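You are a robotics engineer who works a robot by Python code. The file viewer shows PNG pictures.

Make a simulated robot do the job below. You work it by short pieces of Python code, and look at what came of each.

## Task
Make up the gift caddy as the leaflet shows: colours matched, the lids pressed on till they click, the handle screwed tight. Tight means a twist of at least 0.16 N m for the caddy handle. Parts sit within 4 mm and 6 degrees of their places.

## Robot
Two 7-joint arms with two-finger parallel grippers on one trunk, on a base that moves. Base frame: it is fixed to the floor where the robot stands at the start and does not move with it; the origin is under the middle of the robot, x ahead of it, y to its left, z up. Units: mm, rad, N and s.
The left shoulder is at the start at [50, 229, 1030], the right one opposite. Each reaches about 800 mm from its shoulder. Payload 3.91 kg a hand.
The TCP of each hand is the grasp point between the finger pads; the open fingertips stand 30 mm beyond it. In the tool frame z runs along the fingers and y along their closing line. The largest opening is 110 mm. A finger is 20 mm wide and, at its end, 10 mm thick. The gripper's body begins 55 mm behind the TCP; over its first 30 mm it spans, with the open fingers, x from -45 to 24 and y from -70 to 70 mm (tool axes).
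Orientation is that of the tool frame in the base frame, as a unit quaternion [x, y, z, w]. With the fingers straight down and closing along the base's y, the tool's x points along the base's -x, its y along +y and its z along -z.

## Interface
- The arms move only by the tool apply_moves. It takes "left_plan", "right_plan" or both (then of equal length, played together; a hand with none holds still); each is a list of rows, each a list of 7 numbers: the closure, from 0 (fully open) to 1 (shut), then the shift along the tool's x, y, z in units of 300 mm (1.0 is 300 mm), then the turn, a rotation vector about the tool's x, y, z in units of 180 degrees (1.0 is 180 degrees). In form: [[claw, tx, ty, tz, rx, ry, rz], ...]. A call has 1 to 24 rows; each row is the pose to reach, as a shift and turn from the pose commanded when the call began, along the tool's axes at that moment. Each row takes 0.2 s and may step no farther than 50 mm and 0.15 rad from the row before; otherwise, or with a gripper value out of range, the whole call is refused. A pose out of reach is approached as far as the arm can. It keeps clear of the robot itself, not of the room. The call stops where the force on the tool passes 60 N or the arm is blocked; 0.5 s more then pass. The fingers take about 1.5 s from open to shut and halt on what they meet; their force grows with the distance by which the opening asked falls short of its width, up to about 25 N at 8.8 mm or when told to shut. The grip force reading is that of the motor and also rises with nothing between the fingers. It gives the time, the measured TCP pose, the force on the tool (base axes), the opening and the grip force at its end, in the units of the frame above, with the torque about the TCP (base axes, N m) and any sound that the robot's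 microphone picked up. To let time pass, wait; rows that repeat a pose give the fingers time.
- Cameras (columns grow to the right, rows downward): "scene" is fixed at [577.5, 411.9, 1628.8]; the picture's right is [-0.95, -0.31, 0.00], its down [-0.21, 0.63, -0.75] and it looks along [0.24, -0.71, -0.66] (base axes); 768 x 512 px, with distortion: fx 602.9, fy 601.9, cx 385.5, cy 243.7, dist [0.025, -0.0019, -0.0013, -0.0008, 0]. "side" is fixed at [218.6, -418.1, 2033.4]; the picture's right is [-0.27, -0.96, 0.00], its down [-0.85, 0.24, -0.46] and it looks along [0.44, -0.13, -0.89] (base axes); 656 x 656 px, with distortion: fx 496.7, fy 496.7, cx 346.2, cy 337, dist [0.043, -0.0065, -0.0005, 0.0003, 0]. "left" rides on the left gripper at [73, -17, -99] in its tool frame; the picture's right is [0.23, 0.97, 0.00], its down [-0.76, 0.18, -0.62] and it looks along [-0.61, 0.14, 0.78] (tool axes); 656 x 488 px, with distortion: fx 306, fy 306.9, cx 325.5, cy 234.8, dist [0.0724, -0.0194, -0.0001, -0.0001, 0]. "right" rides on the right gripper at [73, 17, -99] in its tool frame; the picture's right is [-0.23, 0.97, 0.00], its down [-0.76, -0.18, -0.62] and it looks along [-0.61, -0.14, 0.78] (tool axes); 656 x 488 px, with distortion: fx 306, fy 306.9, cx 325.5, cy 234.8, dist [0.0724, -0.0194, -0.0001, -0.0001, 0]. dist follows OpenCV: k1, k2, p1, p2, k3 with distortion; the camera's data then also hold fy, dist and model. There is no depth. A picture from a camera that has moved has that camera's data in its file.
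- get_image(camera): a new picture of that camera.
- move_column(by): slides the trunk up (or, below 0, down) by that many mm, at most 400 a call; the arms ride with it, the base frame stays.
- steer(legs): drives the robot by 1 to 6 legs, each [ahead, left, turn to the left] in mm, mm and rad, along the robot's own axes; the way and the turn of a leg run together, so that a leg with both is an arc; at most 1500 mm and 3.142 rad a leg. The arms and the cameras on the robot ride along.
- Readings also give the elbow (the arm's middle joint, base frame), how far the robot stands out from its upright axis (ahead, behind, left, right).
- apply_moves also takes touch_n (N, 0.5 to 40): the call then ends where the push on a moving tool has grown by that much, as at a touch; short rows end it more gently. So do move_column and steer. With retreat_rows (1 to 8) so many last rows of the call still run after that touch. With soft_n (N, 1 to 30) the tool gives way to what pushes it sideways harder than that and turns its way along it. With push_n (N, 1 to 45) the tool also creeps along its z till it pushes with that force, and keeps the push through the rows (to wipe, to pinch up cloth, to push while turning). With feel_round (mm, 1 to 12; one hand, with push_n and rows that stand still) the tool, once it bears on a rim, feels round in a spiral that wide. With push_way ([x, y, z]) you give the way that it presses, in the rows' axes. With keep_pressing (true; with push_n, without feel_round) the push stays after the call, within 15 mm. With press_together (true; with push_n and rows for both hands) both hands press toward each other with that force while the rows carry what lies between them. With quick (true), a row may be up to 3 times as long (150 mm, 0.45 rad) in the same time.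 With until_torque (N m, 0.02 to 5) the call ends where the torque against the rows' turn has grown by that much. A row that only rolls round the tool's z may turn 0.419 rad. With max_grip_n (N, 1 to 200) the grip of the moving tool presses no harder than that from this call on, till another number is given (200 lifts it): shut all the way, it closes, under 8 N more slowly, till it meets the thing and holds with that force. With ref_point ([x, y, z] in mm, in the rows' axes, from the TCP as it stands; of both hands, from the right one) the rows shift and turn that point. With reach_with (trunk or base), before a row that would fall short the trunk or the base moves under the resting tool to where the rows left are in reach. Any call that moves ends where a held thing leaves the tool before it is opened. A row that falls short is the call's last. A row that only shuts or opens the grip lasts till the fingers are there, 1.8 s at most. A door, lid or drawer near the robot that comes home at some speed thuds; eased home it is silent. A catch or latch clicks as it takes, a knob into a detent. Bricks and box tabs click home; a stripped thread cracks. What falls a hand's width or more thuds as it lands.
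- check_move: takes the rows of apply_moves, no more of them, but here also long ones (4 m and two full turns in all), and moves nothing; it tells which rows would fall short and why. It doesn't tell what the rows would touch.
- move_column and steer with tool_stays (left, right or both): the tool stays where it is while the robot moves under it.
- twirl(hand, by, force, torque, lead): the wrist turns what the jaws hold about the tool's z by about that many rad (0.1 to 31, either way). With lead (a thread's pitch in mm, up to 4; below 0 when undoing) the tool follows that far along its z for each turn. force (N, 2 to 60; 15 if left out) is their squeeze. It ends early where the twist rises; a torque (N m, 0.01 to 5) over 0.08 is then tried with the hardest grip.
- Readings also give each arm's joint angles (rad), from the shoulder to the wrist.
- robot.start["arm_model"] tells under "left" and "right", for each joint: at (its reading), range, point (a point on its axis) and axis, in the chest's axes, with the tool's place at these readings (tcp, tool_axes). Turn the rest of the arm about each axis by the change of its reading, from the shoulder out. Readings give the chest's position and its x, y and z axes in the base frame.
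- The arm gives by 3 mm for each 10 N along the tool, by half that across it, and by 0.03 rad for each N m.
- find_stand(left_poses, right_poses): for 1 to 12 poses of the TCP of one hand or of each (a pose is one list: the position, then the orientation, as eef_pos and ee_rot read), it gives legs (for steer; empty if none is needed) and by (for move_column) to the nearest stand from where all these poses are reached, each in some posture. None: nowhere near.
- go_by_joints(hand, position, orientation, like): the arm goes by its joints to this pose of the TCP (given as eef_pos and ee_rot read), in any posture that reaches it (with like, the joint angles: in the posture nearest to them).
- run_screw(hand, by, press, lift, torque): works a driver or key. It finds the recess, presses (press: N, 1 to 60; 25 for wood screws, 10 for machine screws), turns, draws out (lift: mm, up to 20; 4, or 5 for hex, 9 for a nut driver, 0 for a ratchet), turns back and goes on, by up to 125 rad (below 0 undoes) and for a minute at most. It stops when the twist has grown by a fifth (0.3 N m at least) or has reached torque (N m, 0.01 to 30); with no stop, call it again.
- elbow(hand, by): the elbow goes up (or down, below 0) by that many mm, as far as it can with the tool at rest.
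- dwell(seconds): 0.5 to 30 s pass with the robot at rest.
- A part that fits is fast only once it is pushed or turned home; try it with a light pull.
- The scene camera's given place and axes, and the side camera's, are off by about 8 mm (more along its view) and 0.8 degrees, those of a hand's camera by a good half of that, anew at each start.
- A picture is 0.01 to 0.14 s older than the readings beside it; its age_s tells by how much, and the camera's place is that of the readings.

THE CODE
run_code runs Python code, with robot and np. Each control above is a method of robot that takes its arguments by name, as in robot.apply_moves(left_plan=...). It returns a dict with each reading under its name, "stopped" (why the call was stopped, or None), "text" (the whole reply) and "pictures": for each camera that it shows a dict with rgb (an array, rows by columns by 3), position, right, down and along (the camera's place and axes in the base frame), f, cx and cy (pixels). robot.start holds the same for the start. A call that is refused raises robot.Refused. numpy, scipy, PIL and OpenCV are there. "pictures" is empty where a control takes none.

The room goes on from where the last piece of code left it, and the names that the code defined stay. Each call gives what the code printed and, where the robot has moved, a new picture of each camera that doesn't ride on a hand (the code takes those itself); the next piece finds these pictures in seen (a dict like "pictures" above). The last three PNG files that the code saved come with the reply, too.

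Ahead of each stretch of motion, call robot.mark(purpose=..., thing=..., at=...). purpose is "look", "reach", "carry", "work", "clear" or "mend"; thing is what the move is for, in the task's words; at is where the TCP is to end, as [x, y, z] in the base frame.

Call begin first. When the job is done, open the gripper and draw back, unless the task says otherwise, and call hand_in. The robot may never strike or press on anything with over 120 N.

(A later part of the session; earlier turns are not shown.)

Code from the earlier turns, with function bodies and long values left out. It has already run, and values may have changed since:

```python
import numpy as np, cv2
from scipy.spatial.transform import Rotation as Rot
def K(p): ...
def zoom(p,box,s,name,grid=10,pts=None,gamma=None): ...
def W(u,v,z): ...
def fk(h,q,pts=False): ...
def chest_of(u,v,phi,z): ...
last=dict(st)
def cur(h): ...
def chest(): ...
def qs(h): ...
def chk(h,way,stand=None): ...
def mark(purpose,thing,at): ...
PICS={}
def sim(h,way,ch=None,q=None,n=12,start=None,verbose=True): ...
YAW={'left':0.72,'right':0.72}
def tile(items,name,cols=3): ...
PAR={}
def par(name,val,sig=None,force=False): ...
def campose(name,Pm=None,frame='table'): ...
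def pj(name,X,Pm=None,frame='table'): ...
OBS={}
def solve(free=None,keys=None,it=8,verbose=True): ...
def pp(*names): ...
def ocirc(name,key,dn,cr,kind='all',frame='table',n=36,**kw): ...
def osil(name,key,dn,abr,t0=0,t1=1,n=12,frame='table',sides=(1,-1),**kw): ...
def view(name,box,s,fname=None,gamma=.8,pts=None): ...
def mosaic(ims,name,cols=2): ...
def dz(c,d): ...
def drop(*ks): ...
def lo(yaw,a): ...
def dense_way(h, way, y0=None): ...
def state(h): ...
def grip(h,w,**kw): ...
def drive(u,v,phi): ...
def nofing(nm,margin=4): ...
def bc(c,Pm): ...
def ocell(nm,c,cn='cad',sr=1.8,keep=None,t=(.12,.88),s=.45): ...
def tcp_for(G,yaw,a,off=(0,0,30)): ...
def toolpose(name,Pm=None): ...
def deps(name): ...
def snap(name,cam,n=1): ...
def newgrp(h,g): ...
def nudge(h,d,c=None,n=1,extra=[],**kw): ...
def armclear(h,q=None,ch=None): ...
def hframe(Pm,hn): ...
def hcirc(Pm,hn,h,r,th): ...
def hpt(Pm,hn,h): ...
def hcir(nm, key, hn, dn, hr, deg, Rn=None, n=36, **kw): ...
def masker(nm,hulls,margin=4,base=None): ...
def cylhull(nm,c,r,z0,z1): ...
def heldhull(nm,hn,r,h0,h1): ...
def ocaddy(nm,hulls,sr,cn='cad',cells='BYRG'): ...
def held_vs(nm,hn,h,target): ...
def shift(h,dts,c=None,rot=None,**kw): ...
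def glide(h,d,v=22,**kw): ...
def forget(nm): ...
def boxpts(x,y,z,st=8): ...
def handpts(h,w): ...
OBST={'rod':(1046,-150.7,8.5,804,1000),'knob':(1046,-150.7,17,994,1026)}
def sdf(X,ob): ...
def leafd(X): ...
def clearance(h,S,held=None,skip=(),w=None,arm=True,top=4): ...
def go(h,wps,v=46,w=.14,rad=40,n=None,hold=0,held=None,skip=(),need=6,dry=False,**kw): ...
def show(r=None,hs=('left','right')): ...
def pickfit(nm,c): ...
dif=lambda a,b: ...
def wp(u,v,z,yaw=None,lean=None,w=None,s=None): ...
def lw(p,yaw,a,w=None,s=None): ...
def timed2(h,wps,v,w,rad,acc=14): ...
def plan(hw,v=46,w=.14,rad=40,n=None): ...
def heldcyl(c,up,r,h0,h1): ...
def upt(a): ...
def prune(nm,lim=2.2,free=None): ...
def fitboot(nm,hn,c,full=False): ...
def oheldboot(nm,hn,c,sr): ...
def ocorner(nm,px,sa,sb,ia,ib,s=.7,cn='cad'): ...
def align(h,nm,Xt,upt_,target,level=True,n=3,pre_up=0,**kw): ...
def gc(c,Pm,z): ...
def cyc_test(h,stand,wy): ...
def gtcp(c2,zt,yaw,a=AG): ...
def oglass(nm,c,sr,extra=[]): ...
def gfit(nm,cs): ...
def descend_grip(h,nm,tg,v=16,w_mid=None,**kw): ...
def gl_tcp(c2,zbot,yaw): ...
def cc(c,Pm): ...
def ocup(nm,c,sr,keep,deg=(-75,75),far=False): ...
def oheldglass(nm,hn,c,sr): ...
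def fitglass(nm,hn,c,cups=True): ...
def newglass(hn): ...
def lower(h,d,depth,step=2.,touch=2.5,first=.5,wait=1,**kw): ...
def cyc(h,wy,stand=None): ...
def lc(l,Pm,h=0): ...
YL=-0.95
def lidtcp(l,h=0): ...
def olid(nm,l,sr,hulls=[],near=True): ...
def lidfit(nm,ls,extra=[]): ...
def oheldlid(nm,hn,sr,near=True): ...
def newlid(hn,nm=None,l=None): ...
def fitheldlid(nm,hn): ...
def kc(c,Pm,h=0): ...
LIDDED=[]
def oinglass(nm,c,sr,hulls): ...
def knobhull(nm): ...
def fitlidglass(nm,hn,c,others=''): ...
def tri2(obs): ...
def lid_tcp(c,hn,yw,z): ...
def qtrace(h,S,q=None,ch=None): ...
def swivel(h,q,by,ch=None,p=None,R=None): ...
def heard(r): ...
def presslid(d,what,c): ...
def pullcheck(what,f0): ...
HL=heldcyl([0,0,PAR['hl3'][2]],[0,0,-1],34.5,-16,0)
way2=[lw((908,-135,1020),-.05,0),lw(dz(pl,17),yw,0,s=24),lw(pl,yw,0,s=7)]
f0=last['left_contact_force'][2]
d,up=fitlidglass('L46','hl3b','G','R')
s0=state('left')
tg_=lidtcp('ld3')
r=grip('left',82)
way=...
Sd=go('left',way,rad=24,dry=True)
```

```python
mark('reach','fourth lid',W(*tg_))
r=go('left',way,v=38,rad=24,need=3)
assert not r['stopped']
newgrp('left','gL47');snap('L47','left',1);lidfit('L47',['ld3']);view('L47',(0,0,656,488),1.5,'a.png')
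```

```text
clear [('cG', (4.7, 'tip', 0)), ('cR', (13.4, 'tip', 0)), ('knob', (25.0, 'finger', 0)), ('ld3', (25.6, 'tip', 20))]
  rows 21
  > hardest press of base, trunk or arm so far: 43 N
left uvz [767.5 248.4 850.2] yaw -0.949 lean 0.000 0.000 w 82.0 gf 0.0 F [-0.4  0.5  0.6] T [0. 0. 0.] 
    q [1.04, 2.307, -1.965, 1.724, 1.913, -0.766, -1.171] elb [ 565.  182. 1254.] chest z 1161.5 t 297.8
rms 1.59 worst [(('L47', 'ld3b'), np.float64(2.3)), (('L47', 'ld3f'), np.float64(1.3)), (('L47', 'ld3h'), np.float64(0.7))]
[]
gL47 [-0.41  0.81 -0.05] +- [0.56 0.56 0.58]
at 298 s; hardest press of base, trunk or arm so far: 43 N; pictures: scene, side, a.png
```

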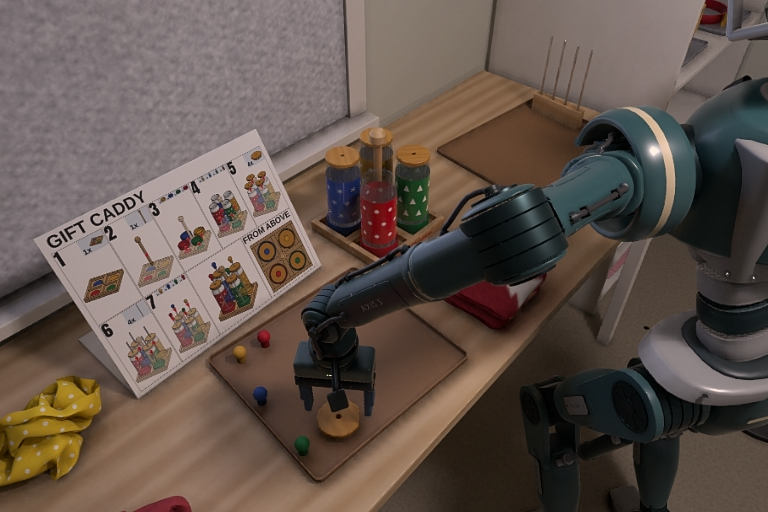

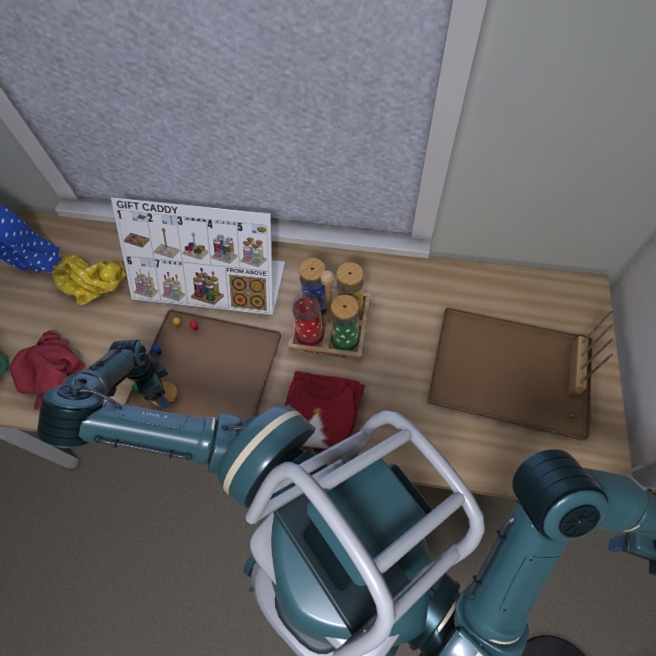

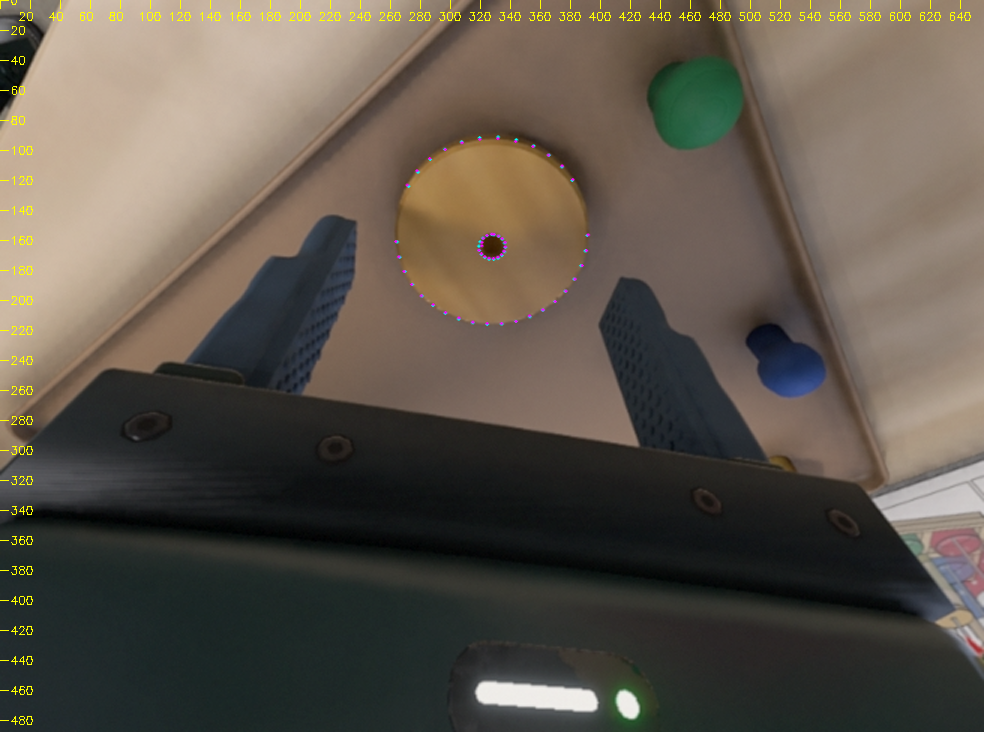

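```python
r=descend_grip('left','L47',tg_+[0,0,-.3],v=10,w_mid=77)
snap('L48','left',1);newlid('hl4','L48','ld3');print(PAR['hl4']);fitheldlid('L48','hl4');del OBST['ld3']
yw=-0.8;pl=lid_tcp('R','hl4',yw,PAR['hl4'][2]+985.5)
HL=heldcyl([0,0,PAR['hl4'][2]],[0,0,-1],34.5,-16,0)
for m in [(850,120,970),(880,90,940),(830,130,1000)]:
    way=[lw(dz(tg_,50),YL,0,s=20),lw(m,-.9,0),lw((935,-25,1020),yw,0),lw(dz(pl,17),yw,0,s=24),lw(pl,yw,0,s=7)]
    Sd=go('left',way,held=HL,rad=30,dry=True);qtrace('left',Sd['left'])
```

```text
> hardest press of base, trunk or arm so far: 43 N
left uvz [769.4 249.  818.2] yaw -0.949 lean 0.000 0.000 w 68.0 gf 25.5 F [ 0.2  0.2 -0.7] T [-0.02  0.02  0.01] 
    q [1.089, 2.234, -2.065, 1.67, 1.904, -0.7, -1.164] elb [ 580.  192. 1233.] chest z 1161.5 t 300.1
[ 0.54318048  0.         20.27981029  0.          0.        ]
rms 0.98 worst [(('L48', 'ht'), np.float64(1.1)), (('L48', 'hb'), np.float64(1.1)), (('L48', 'hf'), np.float64(0.8)), (('L48', 'hh'), np.float64(0.7))]
[]
hl4 [ 1.41 -0.01 19.65 -3.69  0.22] +- [0.12 0.07 0.28 4.76 5.41]
  clear [('cR', (7.5, 'held', 17)), ('knob', (16.5, 'held', 16)), ('tg', (24.4, 'held', 0)), ('rod', (24.8, 'held', 16))]
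  rows 18
  qmin [ 0.31  1.24 -2.02  1.7   1.34 -1.99 -1.17] qmax [ 1.07  2.36 -0.08  2.03  1.92 -0.72  0.04] elb [ 797.   92. 1086.]
  clear [('cR', (7.5, 'held', 17)), ('knob', (16.5, 'held', 16)), ('tg', (24.4, 'held', 0)), ('rod', (24.8, 'held', 16))]
  rows 18
  qmin [ 0.6   1.31 -2.02  1.7   1.41 -1.92 -1.17] qmax [ 1.07  2.33 -0.38  2.    1.91 -0.72  0.05] elb [ 795.  100. 1107.]
  clear [('cR', (7.5, 'held', 18)), ('knob', (16.5, 'held', 17)), ('tg', (24.4, 'held', 0)), ('rod', (24.8, 'held', 17))]
  rows 19
  qmin [-0.38  1.85 -2.02  1.7   1.82 -1.44 -1.17] qmax [ 1.07  2.44  0.22  2.06  2.   -0.72  0.01] elb [ 783.   98. 1257.]
at 300 s; hardest press of base, trunk or arm so far: 43 N; pictures: scene, side
```

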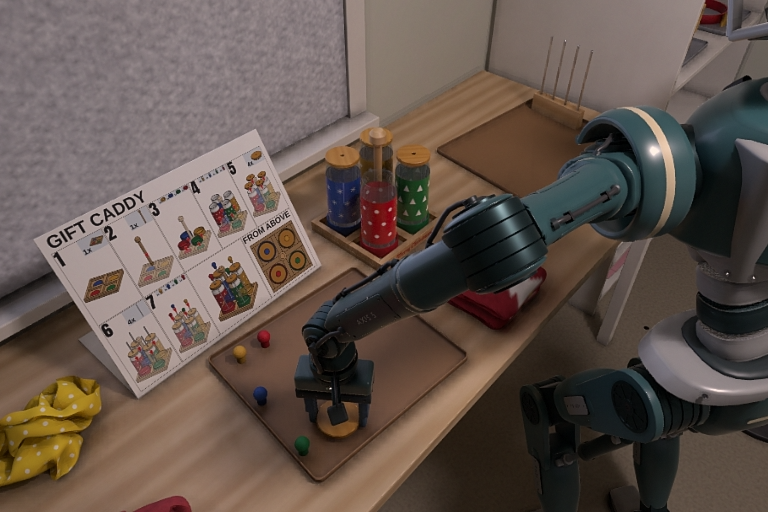

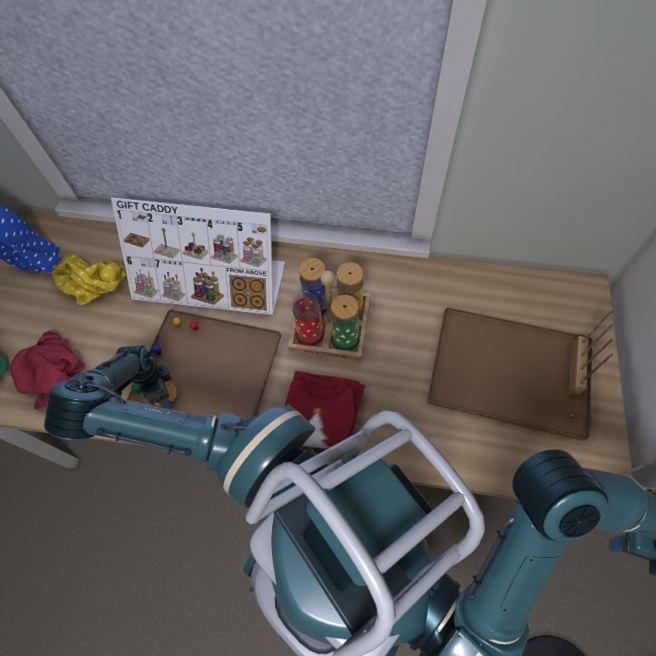

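```python
for m in [(815,150,1005),(800,170,1015),(810,110,1020)]:
    way=[lw(dz(tg_,50),YL,0,s=20),lw(m,-.9,0),lw((920,-25,1024),yw,0),lw(dz(pl,17),yw,0,s=24),lw(pl,yw,0,s=7)]
    Sd=go('left',way,held=HL,rad=45,dry=True);qtrace('left',Sd['left'])
way=[lw(dz(tg_,50),YL,0,s=20),lw((810,140,1015),-.9,0),lw((920,-25,1024),yw,0),lw(dz(pl,17),yw,0,s=24),lw(pl,yw,0,s=7)]
Sd=go('left',way,held=HL,rad=45,dry=True);q=qtrace('left',Sd['left']);assert q[5]>-1.6
mark('carry','fourth lid',W(*pl))
r=go('left',way,held=HL,rad=45,v=38);assert not r['stopped']
newgrp('left','gL49');snap('L49','left',1);d,up=fitlidglass('L49','hl4','R','B');view('L49',(0,0,656,488),1.5,'a.png')
```

```text
clear [('cR', (7.5, 'held', 19)), ('knob', (16.5, 'held', 18)), ('tg', (24.4, 'held', 0)), ('rod', (24.8, 'held', 18))]
  rows 20
  qmin [-0.35  1.95 -2.02  1.7   1.9  -1.35 -1.17] qmax [ 1.07  2.48  0.13  2.08  2.03 -0.72 -0.01] elb [ 782.   91. 1274.]
  clear [('cR', (7.5, 'held', 20)), ('knob', (16.5, 'held', 19)), ('tg', (24.4, 'held', 0)), ('rod', (24.8, 'held', 19))]
  rows 21
  qmin [-0.34  2.02 -2.02  1.7   1.9  -1.28 -1.17] qmax [ 1.07  2.53  0.07  2.08  2.06 -0.72 -0.03] elb [ 781.   83. 1288.]
  clear [('cR', (7.5, 'held', 19)), ('knob', (16.5, 'held', 18)), ('tg', (24.4, 'held', 0)), ('rod', (24.8, 'held', 18))]
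  rows 20
  qmin [-0.34  2.   -2.02  1.7   1.9  -1.3  -1.17] qmax [ 1.07  2.52  0.09  2.14  2.05 -0.72 -0.03] elb [ 781.   86. 1283.]
  clear [('cR', (7.5, 'held', 19)), ('knob', (16.5, 'held', 18)), ('tg', (24.4, 'held', 0)), ('rod', (24.8, 'held', 18))]
  rows 20
  qmin [-0.34  1.99 -2.02  1.7   1.9  -1.31 -1.17] qmax [ 1.07  2.51  0.1   2.1   2.05 -0.72 -0.02] elb [ 781.   87. 1282.]
  clear [('cR', (7.5, 'held', 20)), ('knob', (16.5, 'held', 19)), ('tg', (24.4, 'held', 0)), ('rod', (24.8, 'held', 19))]
  rows 21
  > hardest press of base, trunk or arm so far: 43 N
left uvz [ 997.9 -100.8 1006.7] yaw -0.801 lean 0.001 0.006 w 68.0 gf 25.4 F [ 0.8  1.  -1.4] T [0.02 0.01 0.  ] 
    q [-0.33, 2.025, 0.072, 1.726, 1.977, -1.239, -0.035] elb [ 779.   90. 1284.] chest z 1161.7 t 304.7
rms 1.06 worst [(('L48', 'hb'), np.float64(1.3)), (('L49', 'ht'), np.float64(1.3)), (('L49', 'hf'), np.float64(1.2)), (('L49', 'hh'), np.float64(1.2)), (('L48', 'ht'), np.float64(1.1)), (('L48', 'hf'), np.float64(0.9))]
[]
hl4 [ 1.46 -0.07 19.59 -0.77  1.88] +- [0.09 0.05 0.21 3.58 4.18]
rms 1.25 worst [(('L49', 'ksR+'), np.float64(2.5)), (('L49', 'ktR'), np.float64(1.9)), (('L45', 'ktG'), np.float64(1.9)), (('L33', 'ksY+'), np.float64(1.9)), (('L34', 'ksY-'), np.float64(1.8)), (('L41', 'ktB'), np.float64(1.8))]
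[]
gL49 [ 0.76 -0.37 -1.7 ] +- [0.57 0.57 0.84]
kz [929.77] +- [0.06]
KR [ 998.42 -100.37] +- [0.04 0.04]
KB [1094.99 -101.86] +- [0.07 0.07]
lid underside - rim [-0.85 -0.44 15.04] up [0.0011 0.0043 1.    ]
at 305 s; hardest press of base, trunk or arm so far: 43 N; pictures: scene, side, a.png
```

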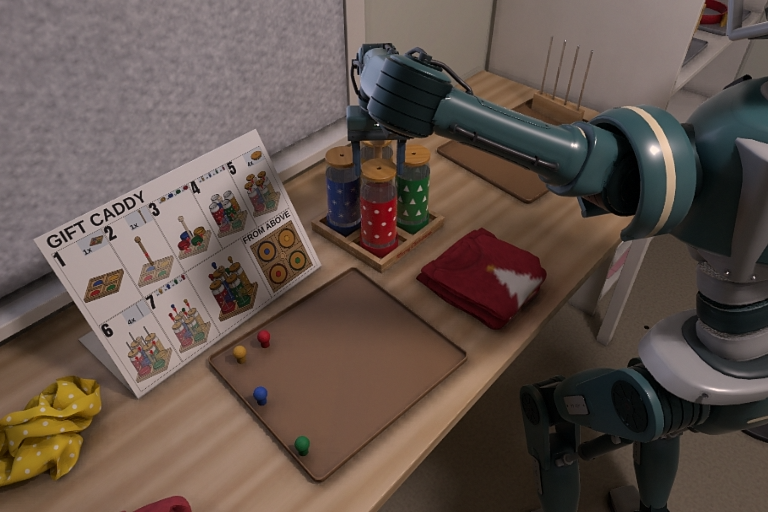

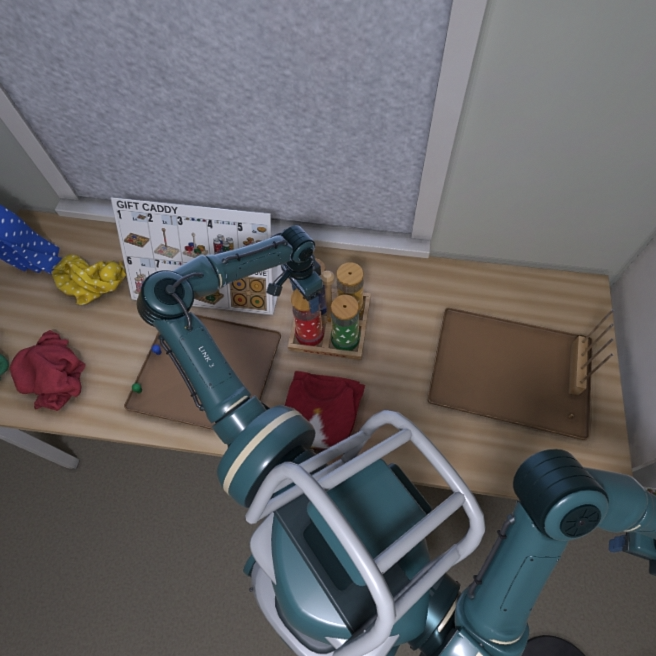

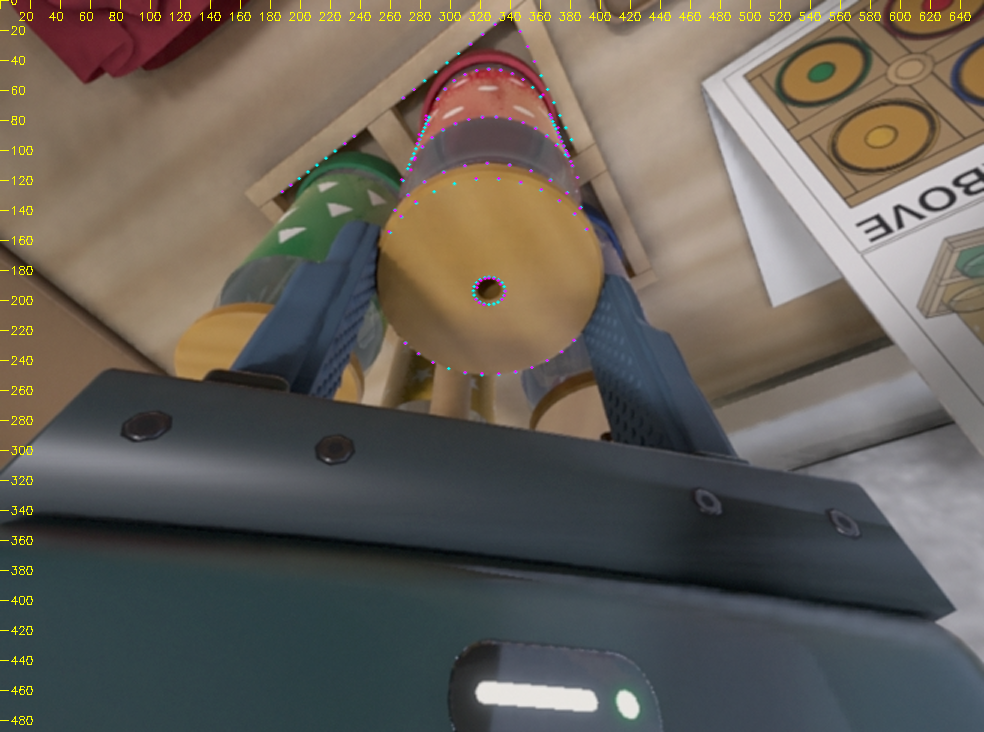

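```python
d[2]=16.2
r=presslid(d,'fourth lid','R');f0=last['left_contact_force'][2];hd=heard(r)
snap('L50','left',1);par('hl4b',PAR['hl4'],[.3,.2,.8,10,10],True);d,up=fitlidglass('L50','hl4b','R');view('L50',(200,10,460,270),3.6,'a.png');forget('L50')
if hd:
    f=pullcheck('fourth lid',f0-1.0 if f0>2 else -1)
```

```text
STOPPED: stopped in row 13 (left hand): the force on the tool changed by as much as was asked; the commanded pose now l
  > heard: snap
  > hardest press of base, trunk or arm so far: 43 N
left uvz [ 999.3 -100.8  991. ] yaw -0.801 lean -0.001 0.006 w 68.0 gf 25.0 F [-0.7 -1.4 -1.8] T [-0.07 -0.05 -0.02] 
    q [-0.363, 2.011, 0.072, 1.73, 1.955, -1.206, -0.03] elb [ 784.   84. 1277.] chest z 1161.6 t 308.0
stopped in row 13 (left hand): the force on the tool changed by as much as was asked; the commanded pose now lies on the row's line, as far along as the tool got ['heard: snap']
rms 1.0 worst [(('L50', 'hh'), np.float64(1.3)), (('L50', 'ht'), np.float64(1.0)), (('L50', 'hb'), np.float64(0.8)), (('L50', 'hf'), np.float64(0.8))]
[]
hl4b [ 1.41 -0.16 19.75 -4.38  3.43] +- [0.1  0.07 0.26 5.28 5.08]
rms 1.24 worst [(('L49', 'ksR+'), np.float64(2.5)), (('L49', 'ktR'), np.float64(1.9)), (('L45', 'ktG'), np.float64(1.9)), (('L50', 'ksR+'), np.float64(1.9)), (('L33', 'ksY+'), np.float64(1.9)), (('L34', 'ksY-'), np.float64(1.8))]
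[]
gL49 [ 0.74 -0.35 -1.66] +- [0.09 0.08 0.53]
kz [929.76] +- [0.06]
KR [ 998.4  -100.36] +- [0.04 0.04]
lid underside - rim [-0.01 -0.04 -0.06] up [-0.0007  0.0012  1.    ]
  > hardest press of base, trunk or arm so far: 43 N
left uvz [ 999.4 -100.5  991.2] yaw -0.801 lean 0.001 0.004 w 68.0 gf 24.7 F [ 0.5  0.6 -2.3] T [-0.    0.05  0.  ] 
    q [-0.365, 2.012, 0.073, 1.728, 1.958, -1.208, -0.03] elb [ 785.   85. 1280.] chest z 1161.7 t 309.1
mean [0.41, -0.17, -2.82] rose 0.2 []
at 309 s; hardest press of base, trunk or arm so far: 43 N; pictures: scene, side, a.png
```

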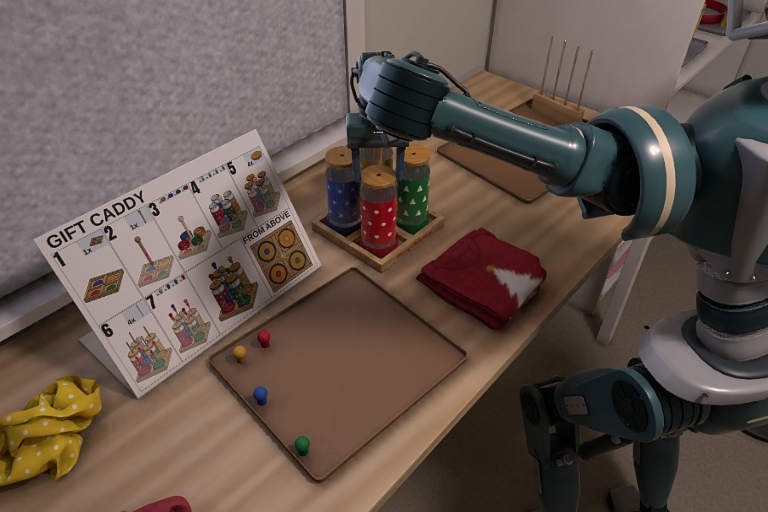

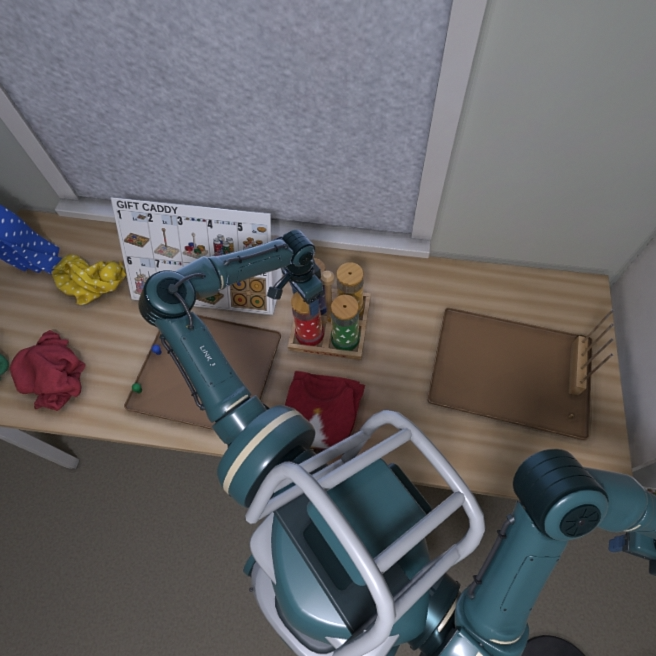

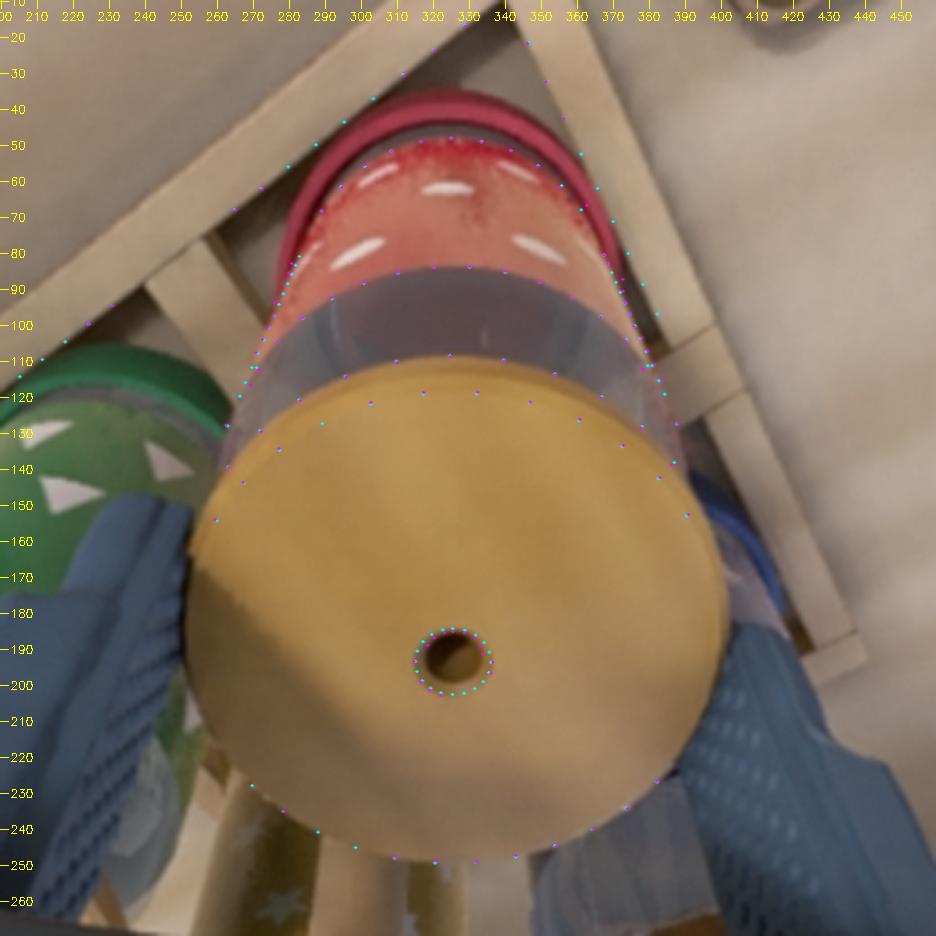

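```python
LIDDED.append('R');OBST['cR']=(*PAR['KR'],36,795,972)
pp('s1','s2','s3','s4');print([k for k in OBS if k[1] in('s1','s2','s3','s4')])
for nm in ['R1','R2','R3','R4','R20','R21','R23','R24','R26','R27','R30']:
    o=campose(nm)[0];print(nm,o.round(),[pj(nm,PAR[s]).round().tolist() for s in('s1','s4')],[pj(nm,np.r_[PAR[s][:2],833]).round().tolist() for s in('s1','s4')])
q=qs('right').copy()
for q4 in (.035,.2,.4,.6,.8,1.):
    q[3]=q4;P_=fk('right',q,True)[2];print(q4,np.linalg.norm(P_[5]-P_[1]).round())
```

```text
s1 [1056.08 -838.03  991.32] +- [3.12 3.7  3.71]
s2 [1015.01 -831.75  996.28] +- [2.95 3.6  3.63]
s3 [ 974.44 -826.03  997.  ] +- [0.81 0.7  1.79]
s4 [ 934.56 -821.42  996.43] +- [0.48 0.54 0.9 ]
[('S0', 's1'), ('D0', 's1'), ('S0', 's2'), ('D0', 's2'), ('S0', 's3'), ('D0', 's3'), ('S0', 's4'), ('D0', 's4'), ('R2', 's4'), ('R2', 's3'), ('R3', 's4')]
R1 [ 764. -588. 1223.] [[-114.0, 190.0], [-138.0, 55.0]] [[30.0, 123.0], [43.0, 25.0]]
R2 [ 906. -883. 1166.] [[-95.0, -137.0], [216.0, 86.0]] [[117.0, -84.0], [265.0, 40.0]]
R3 [ 892. -870. 1084.] [[7516.0, 4612.0], [90.0, 90.0]] [[10.0, -153.0], [234.0, 25.0]]
R4 [ 892. -870. 1082.] [[9139.0, 5524.0], [84.0, 92.0]] [[6.0, -154.0], [233.0, 25.0]]
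R20 [1049. -691. 1093.] [[273297.0, -590128.0], [-10602.0, 6946.0]] [[332.0, 210.0], [659.0, -217.0]]
R21 [1048. -692. 1008.] [[-2.0, 667.0], [432323.0, -105077.0]] [[-16379.0, 49427.0], [745.0, -171.0]]
R23 [1173.  -73. 1020.] [[664.0, 330.0], [881.0, 474.0]] [[903.0, 305.0], [791.0, 353.0]]
R24 [ 904. -661. 1095.] [[-587.0, -1164.0], [94.0, -2461.0]] [[72527.0, 166293.0], [834.0, 7853.0]]
R26 [ 932. -252. 1020.] [[-1076.0, -230.0], [845.0, 507.0]] [[-1867625.0, -994102.0], [-16676.0, -12796.0]]
R27 [ 900. -778. 1089.] [[3090086898055.0, 2819420006267.0], [747.0, 1795.0]] [[62.0, -202.0], [254.0, -261.0]]
R30 [1027. -663. 1095.] [[436.0, 301.0], [238.0, 323.0]] [[391.0, 161.0], [267.0, 174.0]]
0.035 611.0
0.2 611.0
0.4 606.0
0.6 595.0
0.8 577.0
1.0 555.0
at 309 s; hardest press of base, trunk or arm so far: 43 N; pictures: none, as the robot has not moved
```

```python
tile([(PICS['R2'],(120,0,330,130),5,10)],'a.png',1)
tile([(PICS['R30'],(225,130,445,320),4.6,10)],'b.png',1)
tile([(PICS['R3'],(40,0,280,140),4.4,10)],'c.png',1)
```

```text
at 309 s; hardest press of base, trunk or arm so far: 43 N; pictures: a.png, b.png, c.png
```

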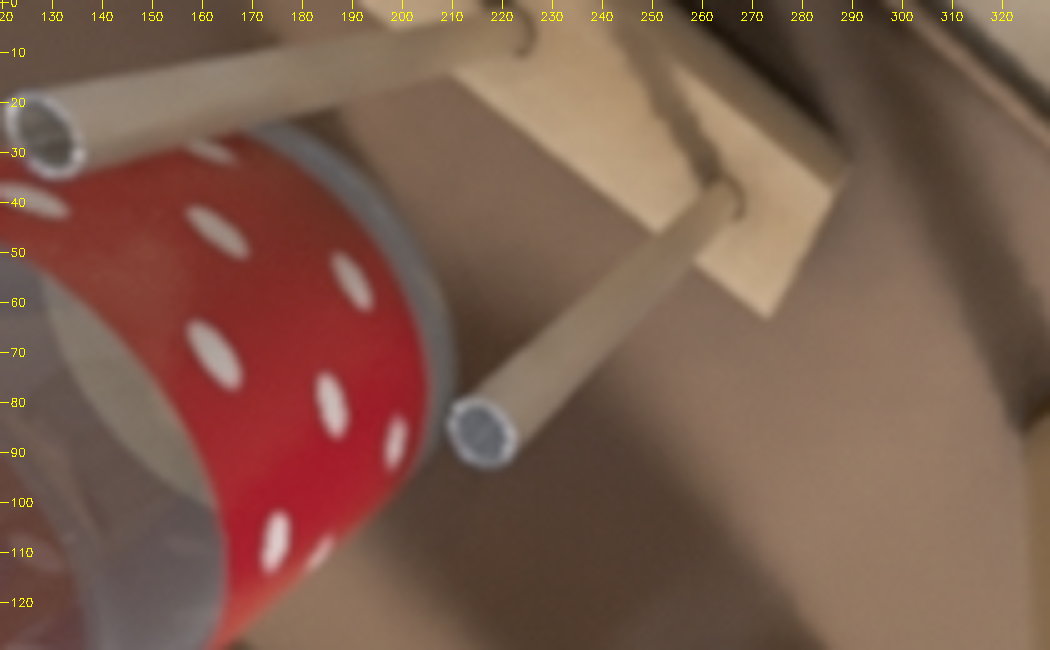

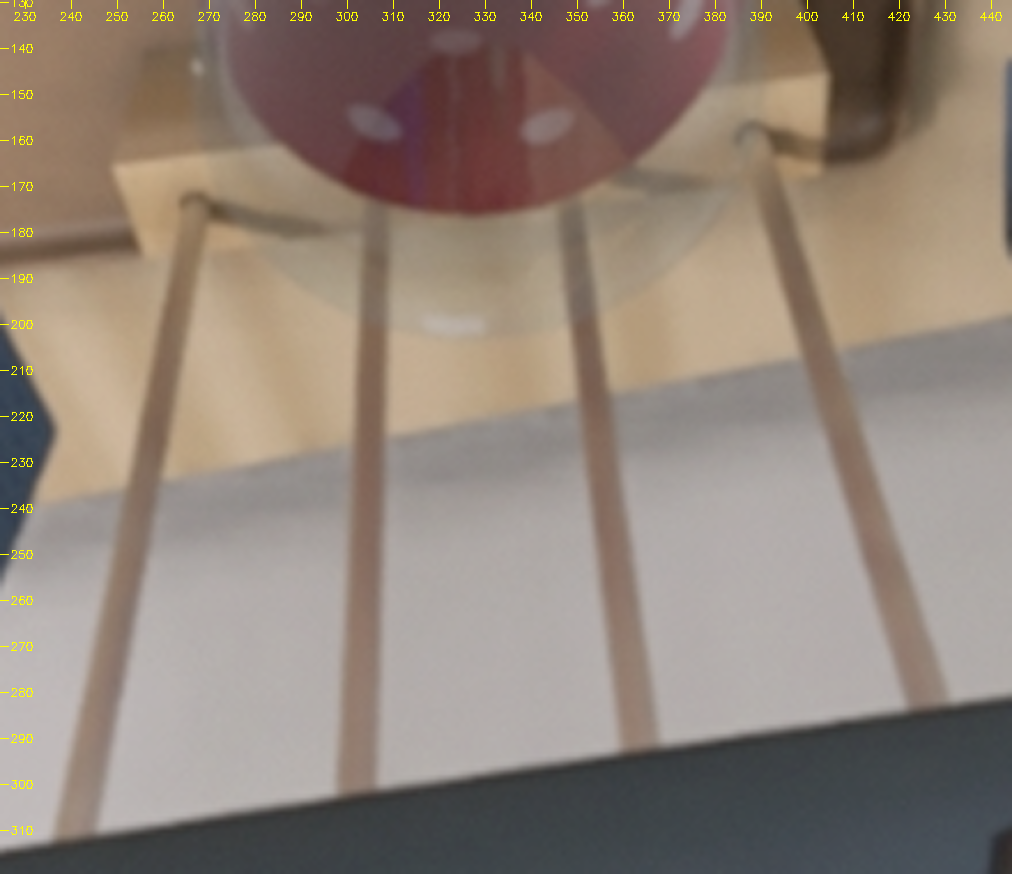

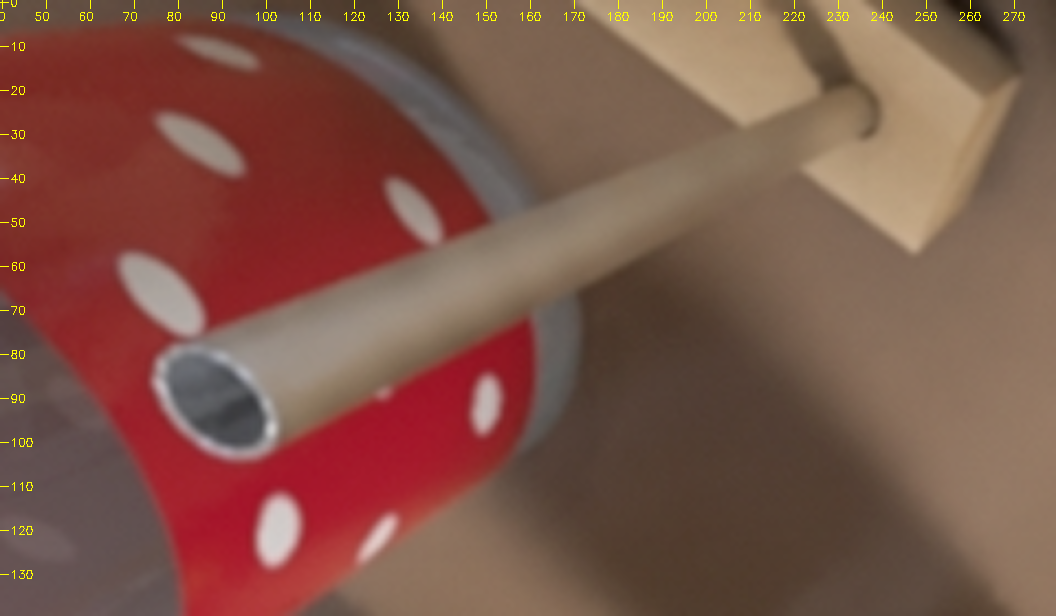

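```python
drop(*[k for k in list(OBS) if k[1] in('s1','s2','s3','s4')])
par('sq',[996.5,3.3],[3,.5],True)  # top z, radius
u0=np.array([934.4,-821.4]);du=np.array([39.65,-5.0])
for i,k in zip((4,3,2,1),range(4)): par('st%d'%i,np.r_[u0+k*du,0,0],[2,2,6,6],True)   # top u,v, tilt mrad (toward +u,+v going up)
def sp(s,Pm,h=0): x=Pm[s];return np.r_[x[:2]+x[2:4]/1000*h,Pm['sq'][0]+h]
def ostraw(nm,s,sr,t0=.03,t1=.85,ring=True,kp=None,**kw):
    kp=kp or (nofing(nm) if 'hand' in PICS[nm] else None)
    osil(nm,s+'s',[s,'sq'],lambda Pm:(sp(s,Pm),sp(s,Pm,-163),Pm['sq'][1]),t0,t1,n=16,search=sr,minc=1.5,keep=kp,**kw)
    if ring: ocirc(nm,s+'r',[s,'sq'],lambda Pm:(sp(s,Pm),Pm['sq'][1]),(100,260),search=sr,minc=3,keep=kp,n=24,chan=(1,1,1),pol=0)
ims=[]
for nm,box,sc in [('R2',(120,0,330,130),2.6),('R3',(40,0,280,140),2.3),('R30',(225,130,445,320),2.4)]:
    pts=np.vstack([pj(nm,[sp('st%d'%i,PAR,-h) for h in(0,40,80,120,163)]) for i in(1,2,3,4)]);ims.append(zoom(PICS[nm],box,sc,None,pts=pts,grid=20))
pts=np.vstack([pj('S39',[sp('st%d'%i,PAR,-h) for h in(0,40,80,120,163)]) for i in(1,2,3,4)]);ims.append(zoom(PICS['S39'],(520,25,620,125),4.5,None,pts=pts,grid=20))
mosaic(ims,'a.png')
```

```text
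at 309 s; hardest press of base, trunk or arm so far: 43 N; pictures: a.png
```

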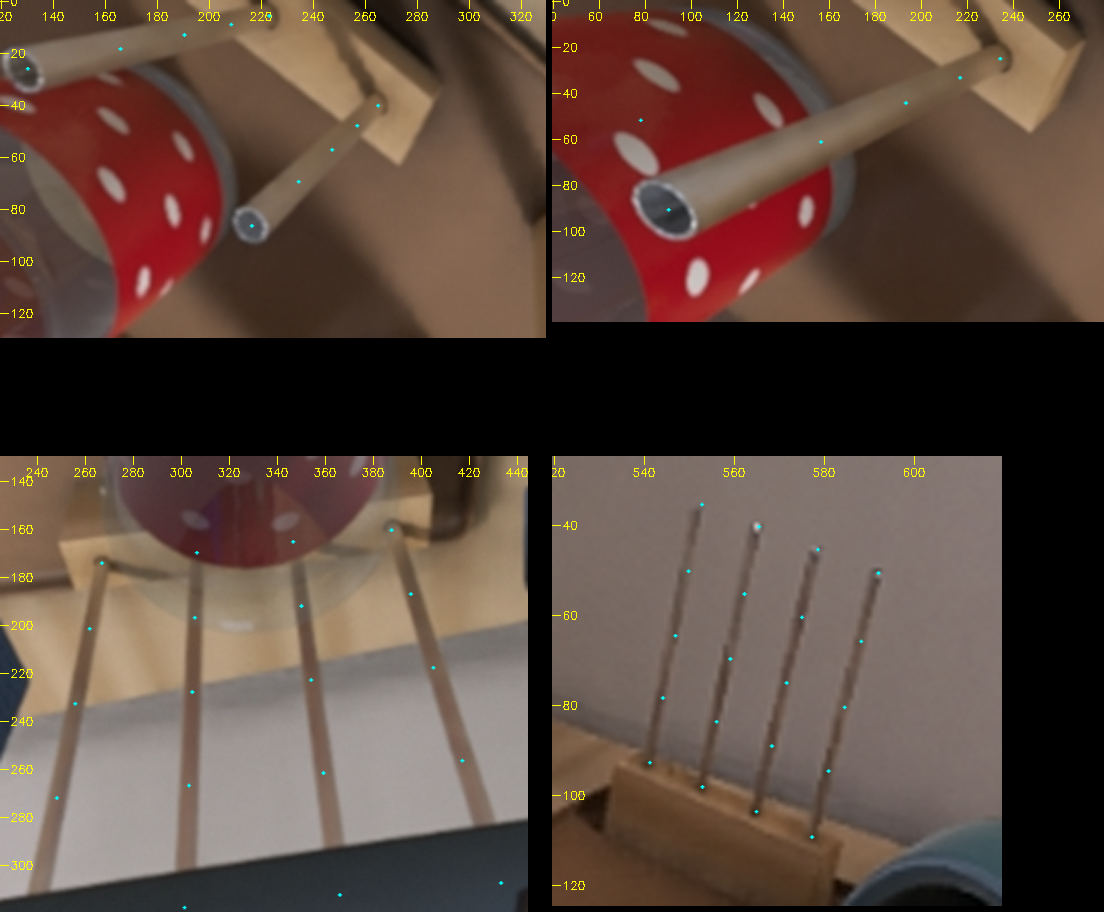

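```python
fr=['sq','st1','st2','st3','st4']
for sr in (3,2,1.5):
    for nm,s in [('R2','st4'),('R2','st3'),('R3','st4')]: ostraw(nm,s,sr,.05,.8)
    for i in (1,2,3,4): ostraw('R30','st%d'%i,sr,.1,.75,ring=False)
    solve(free=fr,verbose=sr<2)
pp(*fr)
def try_stand(stand,lean,ypick,yplace,h='right'):
    ch=chest_of(*stand);c0,Rm0=chest();M=ch[1]@Rm0.T;p0,Ra=cur(h);p0=ch[0]+M@(p0-c0);Ra=Rot.from_matrix(M)*Ra
    q=qs(h);out=[]
    for s,c in zip((4,3,2,1),'BYRG'):
        S_=PAR['st%d'%s][:2];K=PAR['K'+c]
        wy=[(*S_,1040,ypick,lean),(*S_,995,ypick,lean),(*S_,1060,ypick,lean),(K[0],-330,1185,yplace,lean),(*K,1185,yplace,lean),(*K,1015,yplace,lean),(*K,1085,yplace,lean),(K[0],-400,1085,yplace,lean)]
        rs=sim(h,[(W(*w_[:3]),lo(w_[3],w_[4])) for w_ in wy],ch,q=q,n=10,start=(p0,Ra),verbose=False)
        q=rs[-1][0];p0,Ra=W(*wy[-1][:3]),lo(*wy[-1][3:]);Q=np.array([x[0] for x in rs])
        out.append('%s q4 %.2f/%.2f q1max %.2f q2min %.2f q3max %.2f q6 %.2f q7 %.1f..%.1f'%(c,Q[1,3],Q[4,3],Q[:,0].max(),Q[:,1].min(),Q[:,2].max(),Q[:,5].max(),Q[:,6].min(),Q[:,6].max()))
    print(stand,lean,ypick,yplace);print('\n'.join('   '+o for o in out))
try_stand((398,-300,.82,1162),0,3.1,3.6)
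try_stand((398,-300,.82,1162),-.2,2.5,3.6)
try_stand((398,-290,.75,1162),-.2,2.5,3.6)
```

```text
rms 0.76 worst [(('R3', 'st4s-'), np.float64(1.2)), (('R3', 'st4s+'), np.float64(1.2)), (('R30', 'st4s+'), np.float64(1.0)), (('R30', 'st3s+'), np.float64(0.9)), (('R30', 'st4s-'), np.float64(0.8)), (('R30', 'st3s-'), np.float64(0.8))]
sq [997.15   2.99] +- [0.17 0.01]
st1 [1054.37 -838.62   -0.48    1.58] +- [0.3  1.69 2.   5.89]
st2 [1013.66 -835.25   -0.46    2.5 ] +- [0.19 1.71 1.81 5.94]
st3 [ 974.67 -825.69    5.38    7.13] +- [0.08 0.08 1.45 1.55]
st4 [ 934.56 -821.3    -2.2     1.47] +- [0.08 0.09 1.48 1.93]
(398, -300, 0.82, 1162) 0 3.1 3.6
   B q4 1.22/0.33 q1max 2.74 q2min -0.03 q3max 2.10 q6 1.81 q7 -1.2..-0.0
   Y q4 1.01/0.75 q1max 2.58 q2min -0.08 q3max 1.99 q6 1.75 q7 -1.2..-0.4
   R q4 0.70/1.01 q1max 2.51 q2min -0.40 q3max 2.13 q6 1.81 q7 -1.1..-0.3
   G q4 0.13/0.03 q1max 2.82 q2min 0.28 q3max 2.57 q6 2.01 q7 -0.8..0.0
(398, -300, 0.82, 1162) -0.2 2.5 3.6
   B q4 1.43/0.67 q1max 2.65 q2min -0.18 q3max 2.15 q6 1.54 q7 -1.0..-0.2
   Y q4 1.26/1.06 q1max 2.50 q2min -0.17 q3max 2.06 q6 1.48 q7 -1.1..-0.5
   R q4 1.04/1.25 q1max 2.59 q2min -0.40 q3max 2.41 q6 1.48 q7 -1.1..-0.3
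   G q4 0.76/1.55 q1max 2.58 q2min -0.40 q3max 2.29 q6 1.35 q7 -1.2..-0.4
(398, -290, 0.75, 1162) -0.2 2.5 3.6
   B q4 1.42/0.54 q1max 2.57 q2min -0.21 q3max 2.17 q6 1.57 q7 -1.0..-0.1
   Y q4 1.24/1.00 q1max 2.42 q2min -0.20 q3max 2.09 q6 1.49 q7 -1.1..-0.5
   R q4 1.01/1.20 q1max 2.62 q2min -0.40 q3max 2.51 q6 1.46 q7 -1.0..-0.2
   G q4 0.72/1.50 q1max 2.58 q2min -0.40 q3max 2.39 q6 1.31 q7 -1.1..-0.3
at 309 s; hardest press of base, trunk or arm so far: 43 N; pictures: none, as the robot has not moved
```

```python
STR=(397,-298,.82,1162)
for s,c in zip((4,3,2,1),'BYRG'):
    S_=PAR['st%d'%s][:2];K=PAR['K'+c]
    wy=[(*S_,1040,2.5,-.2),(*S_,995,2.5,-.2),(*S_,1060,2.5,-.2),(K[0],-330,1185,3.6,-.2),(*K,1185,3.6,-.2),(*K,1015,3.6,-.2)]
    way=dense_way('right',wy,YAW['right']+1.405);print(c,chk('right',way,STR)['text'][:300])
s0=state('left')
way=[lw((s0[0]-1,s0[1]+1,1020),-.8,0,s=16),lw((930,-15,1024),-.8,0),lw((860,110,1024),-.9,0,50)]
Sd=go('left',way,rad=22,dry=True);qtrace('left',Sd['left'])
```

```text
B every row is in reach
Y every row is in reach
R every row is in reach
G every row is in reach
  clear [('cR', (-2.2, 'tip', 0)), ('cB', (26.3, 'tip', 0)), ('knob', (26.4, 'conn', 0)), ('cG', (29.3, 'finger', 0))]
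  rows 10
  qmin [-0.33  1.95 -1.16  1.73  1.89 -1.35 -0.67] qmax [ 0.77  2.38  0.07  2.01  2.02 -1.18 -0.03] elb [ 582.  156. 1319.]
at 309 s; hardest press of base, trunk or arm so far: 43 N; pictures: scene, side
```

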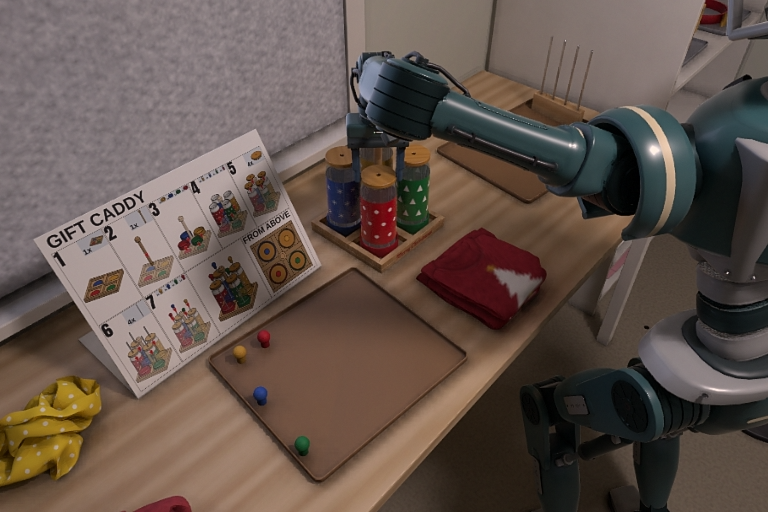

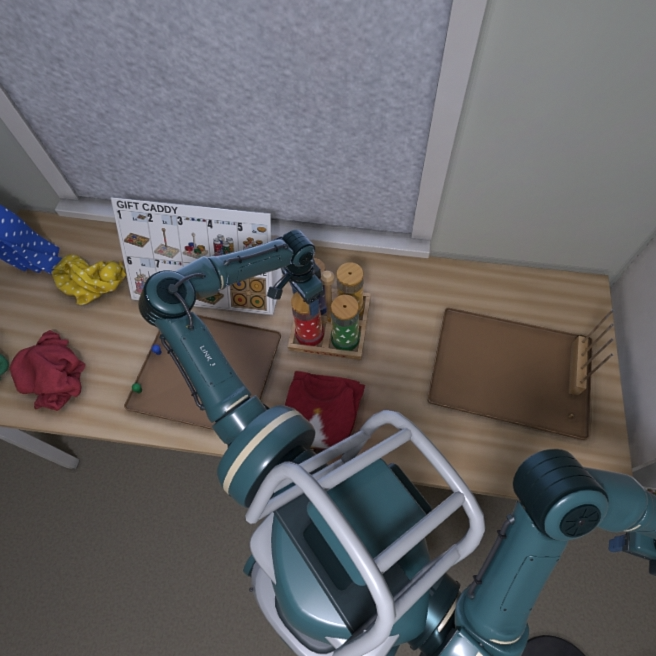

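```python
mark('clear','fourth lid',W(860,110,1024))
r=grip('left',82)
s0=state('left')
way=[lw((s0[0]-1,s0[1]+1,1020),-.8,0,s=16),lw((930,-15,1024),-.8,0),lw((865,100,1024),-.9,0,50)]
r=go('left',way,rad=22,need=3,v=38);assert not r['stopped']
snap('L51','left',1);snap('S51','scene',1)
mark('reach','first straw',W(931,-280,1065))
r=drive(397,-298,.82);print(r['stopped'],[l for l in r['text'].split('\n') if 'trunk' in l])
newgrp('right','gR51');snap('R51','right',1);snap('S52','scene',1);tile([(PICS['S52'],(315,110,445,260),6,10)],'b.png',1);view('R51',(0,0,656,488),1.5,'a.png')
```

```text
> hardest press of base, trunk or arm so far: 43 N
left uvz [ 999.7 -100.   992.4] yaw -0.801 lean 0.001 0.006 w 81.9 gf 0.0 F [-0.6 -0.4  0.3] T [-0.02 -0.04  0.04] 
    q [-0.363, 2.012, 0.075, 1.726, 1.96, -1.211, -0.031] elb [ 785.   85. 1280.] chest z 1161.7 t 309.7
  clear [('cR', (4.1, 'tip', 0)), ('cB', (24.0, 'tip', 0)), ('knob', (26.5, 'conn', 0)), ('cG', (27.2, 'tip', 0))]
  rows 10
  > hardest press of base, trunk or arm so far: 43 N
left uvz [ 864.   100.4 1023.1] yaw -0.895 lean 0.000 0.000 w 49.4 gf 0.1 F [0.4 1.1 0.5] T [-0.    0.03  0.  ] 
    q [0.717, 2.372, -1.134, 2.0, 2.035, -1.154, -0.646] elb [ 591.  151. 1323.] chest z 1161.5 t 312.1
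  > hardest press of base, trunk or arm so far: 43 N
left uvz [  86.2  208.2 1023. ] yaw 0.537 lean 0.004 0.000 w 49.4 gf 0.1 F [-0.6 -0.4  0.8] T [ 0.   -0.03  0.01] 
    q [0.716, 2.372, -1.133, 2.002, 2.035, -1.154, -0.642] elb [  -2.  -57. 1324.] chest z 1161.9 t 316.2
right uvz [ 927.1 -266.1 1064.6] yaw 4.394 lean 0.003 0.006 w 59.8 gf 0.1 F [-0.5  0.7 -0.7] T [-0.   -0.02  0.  ] 
    q [2.536, -0.276, 2.365, 1.967, 0.716, 1.011, -1.44] elb [ 667. -227. 1401.] chest z 1161.9 t 316.2
None ['trunk travel left (down, up): [-382.0, 121.0]', 'hardest press of base, trunk or arm so far: 43 N']
at 316 s; hardest press of base, trunk or arm so far: 43 N; pictures: scene, side, b.png, a.png
```

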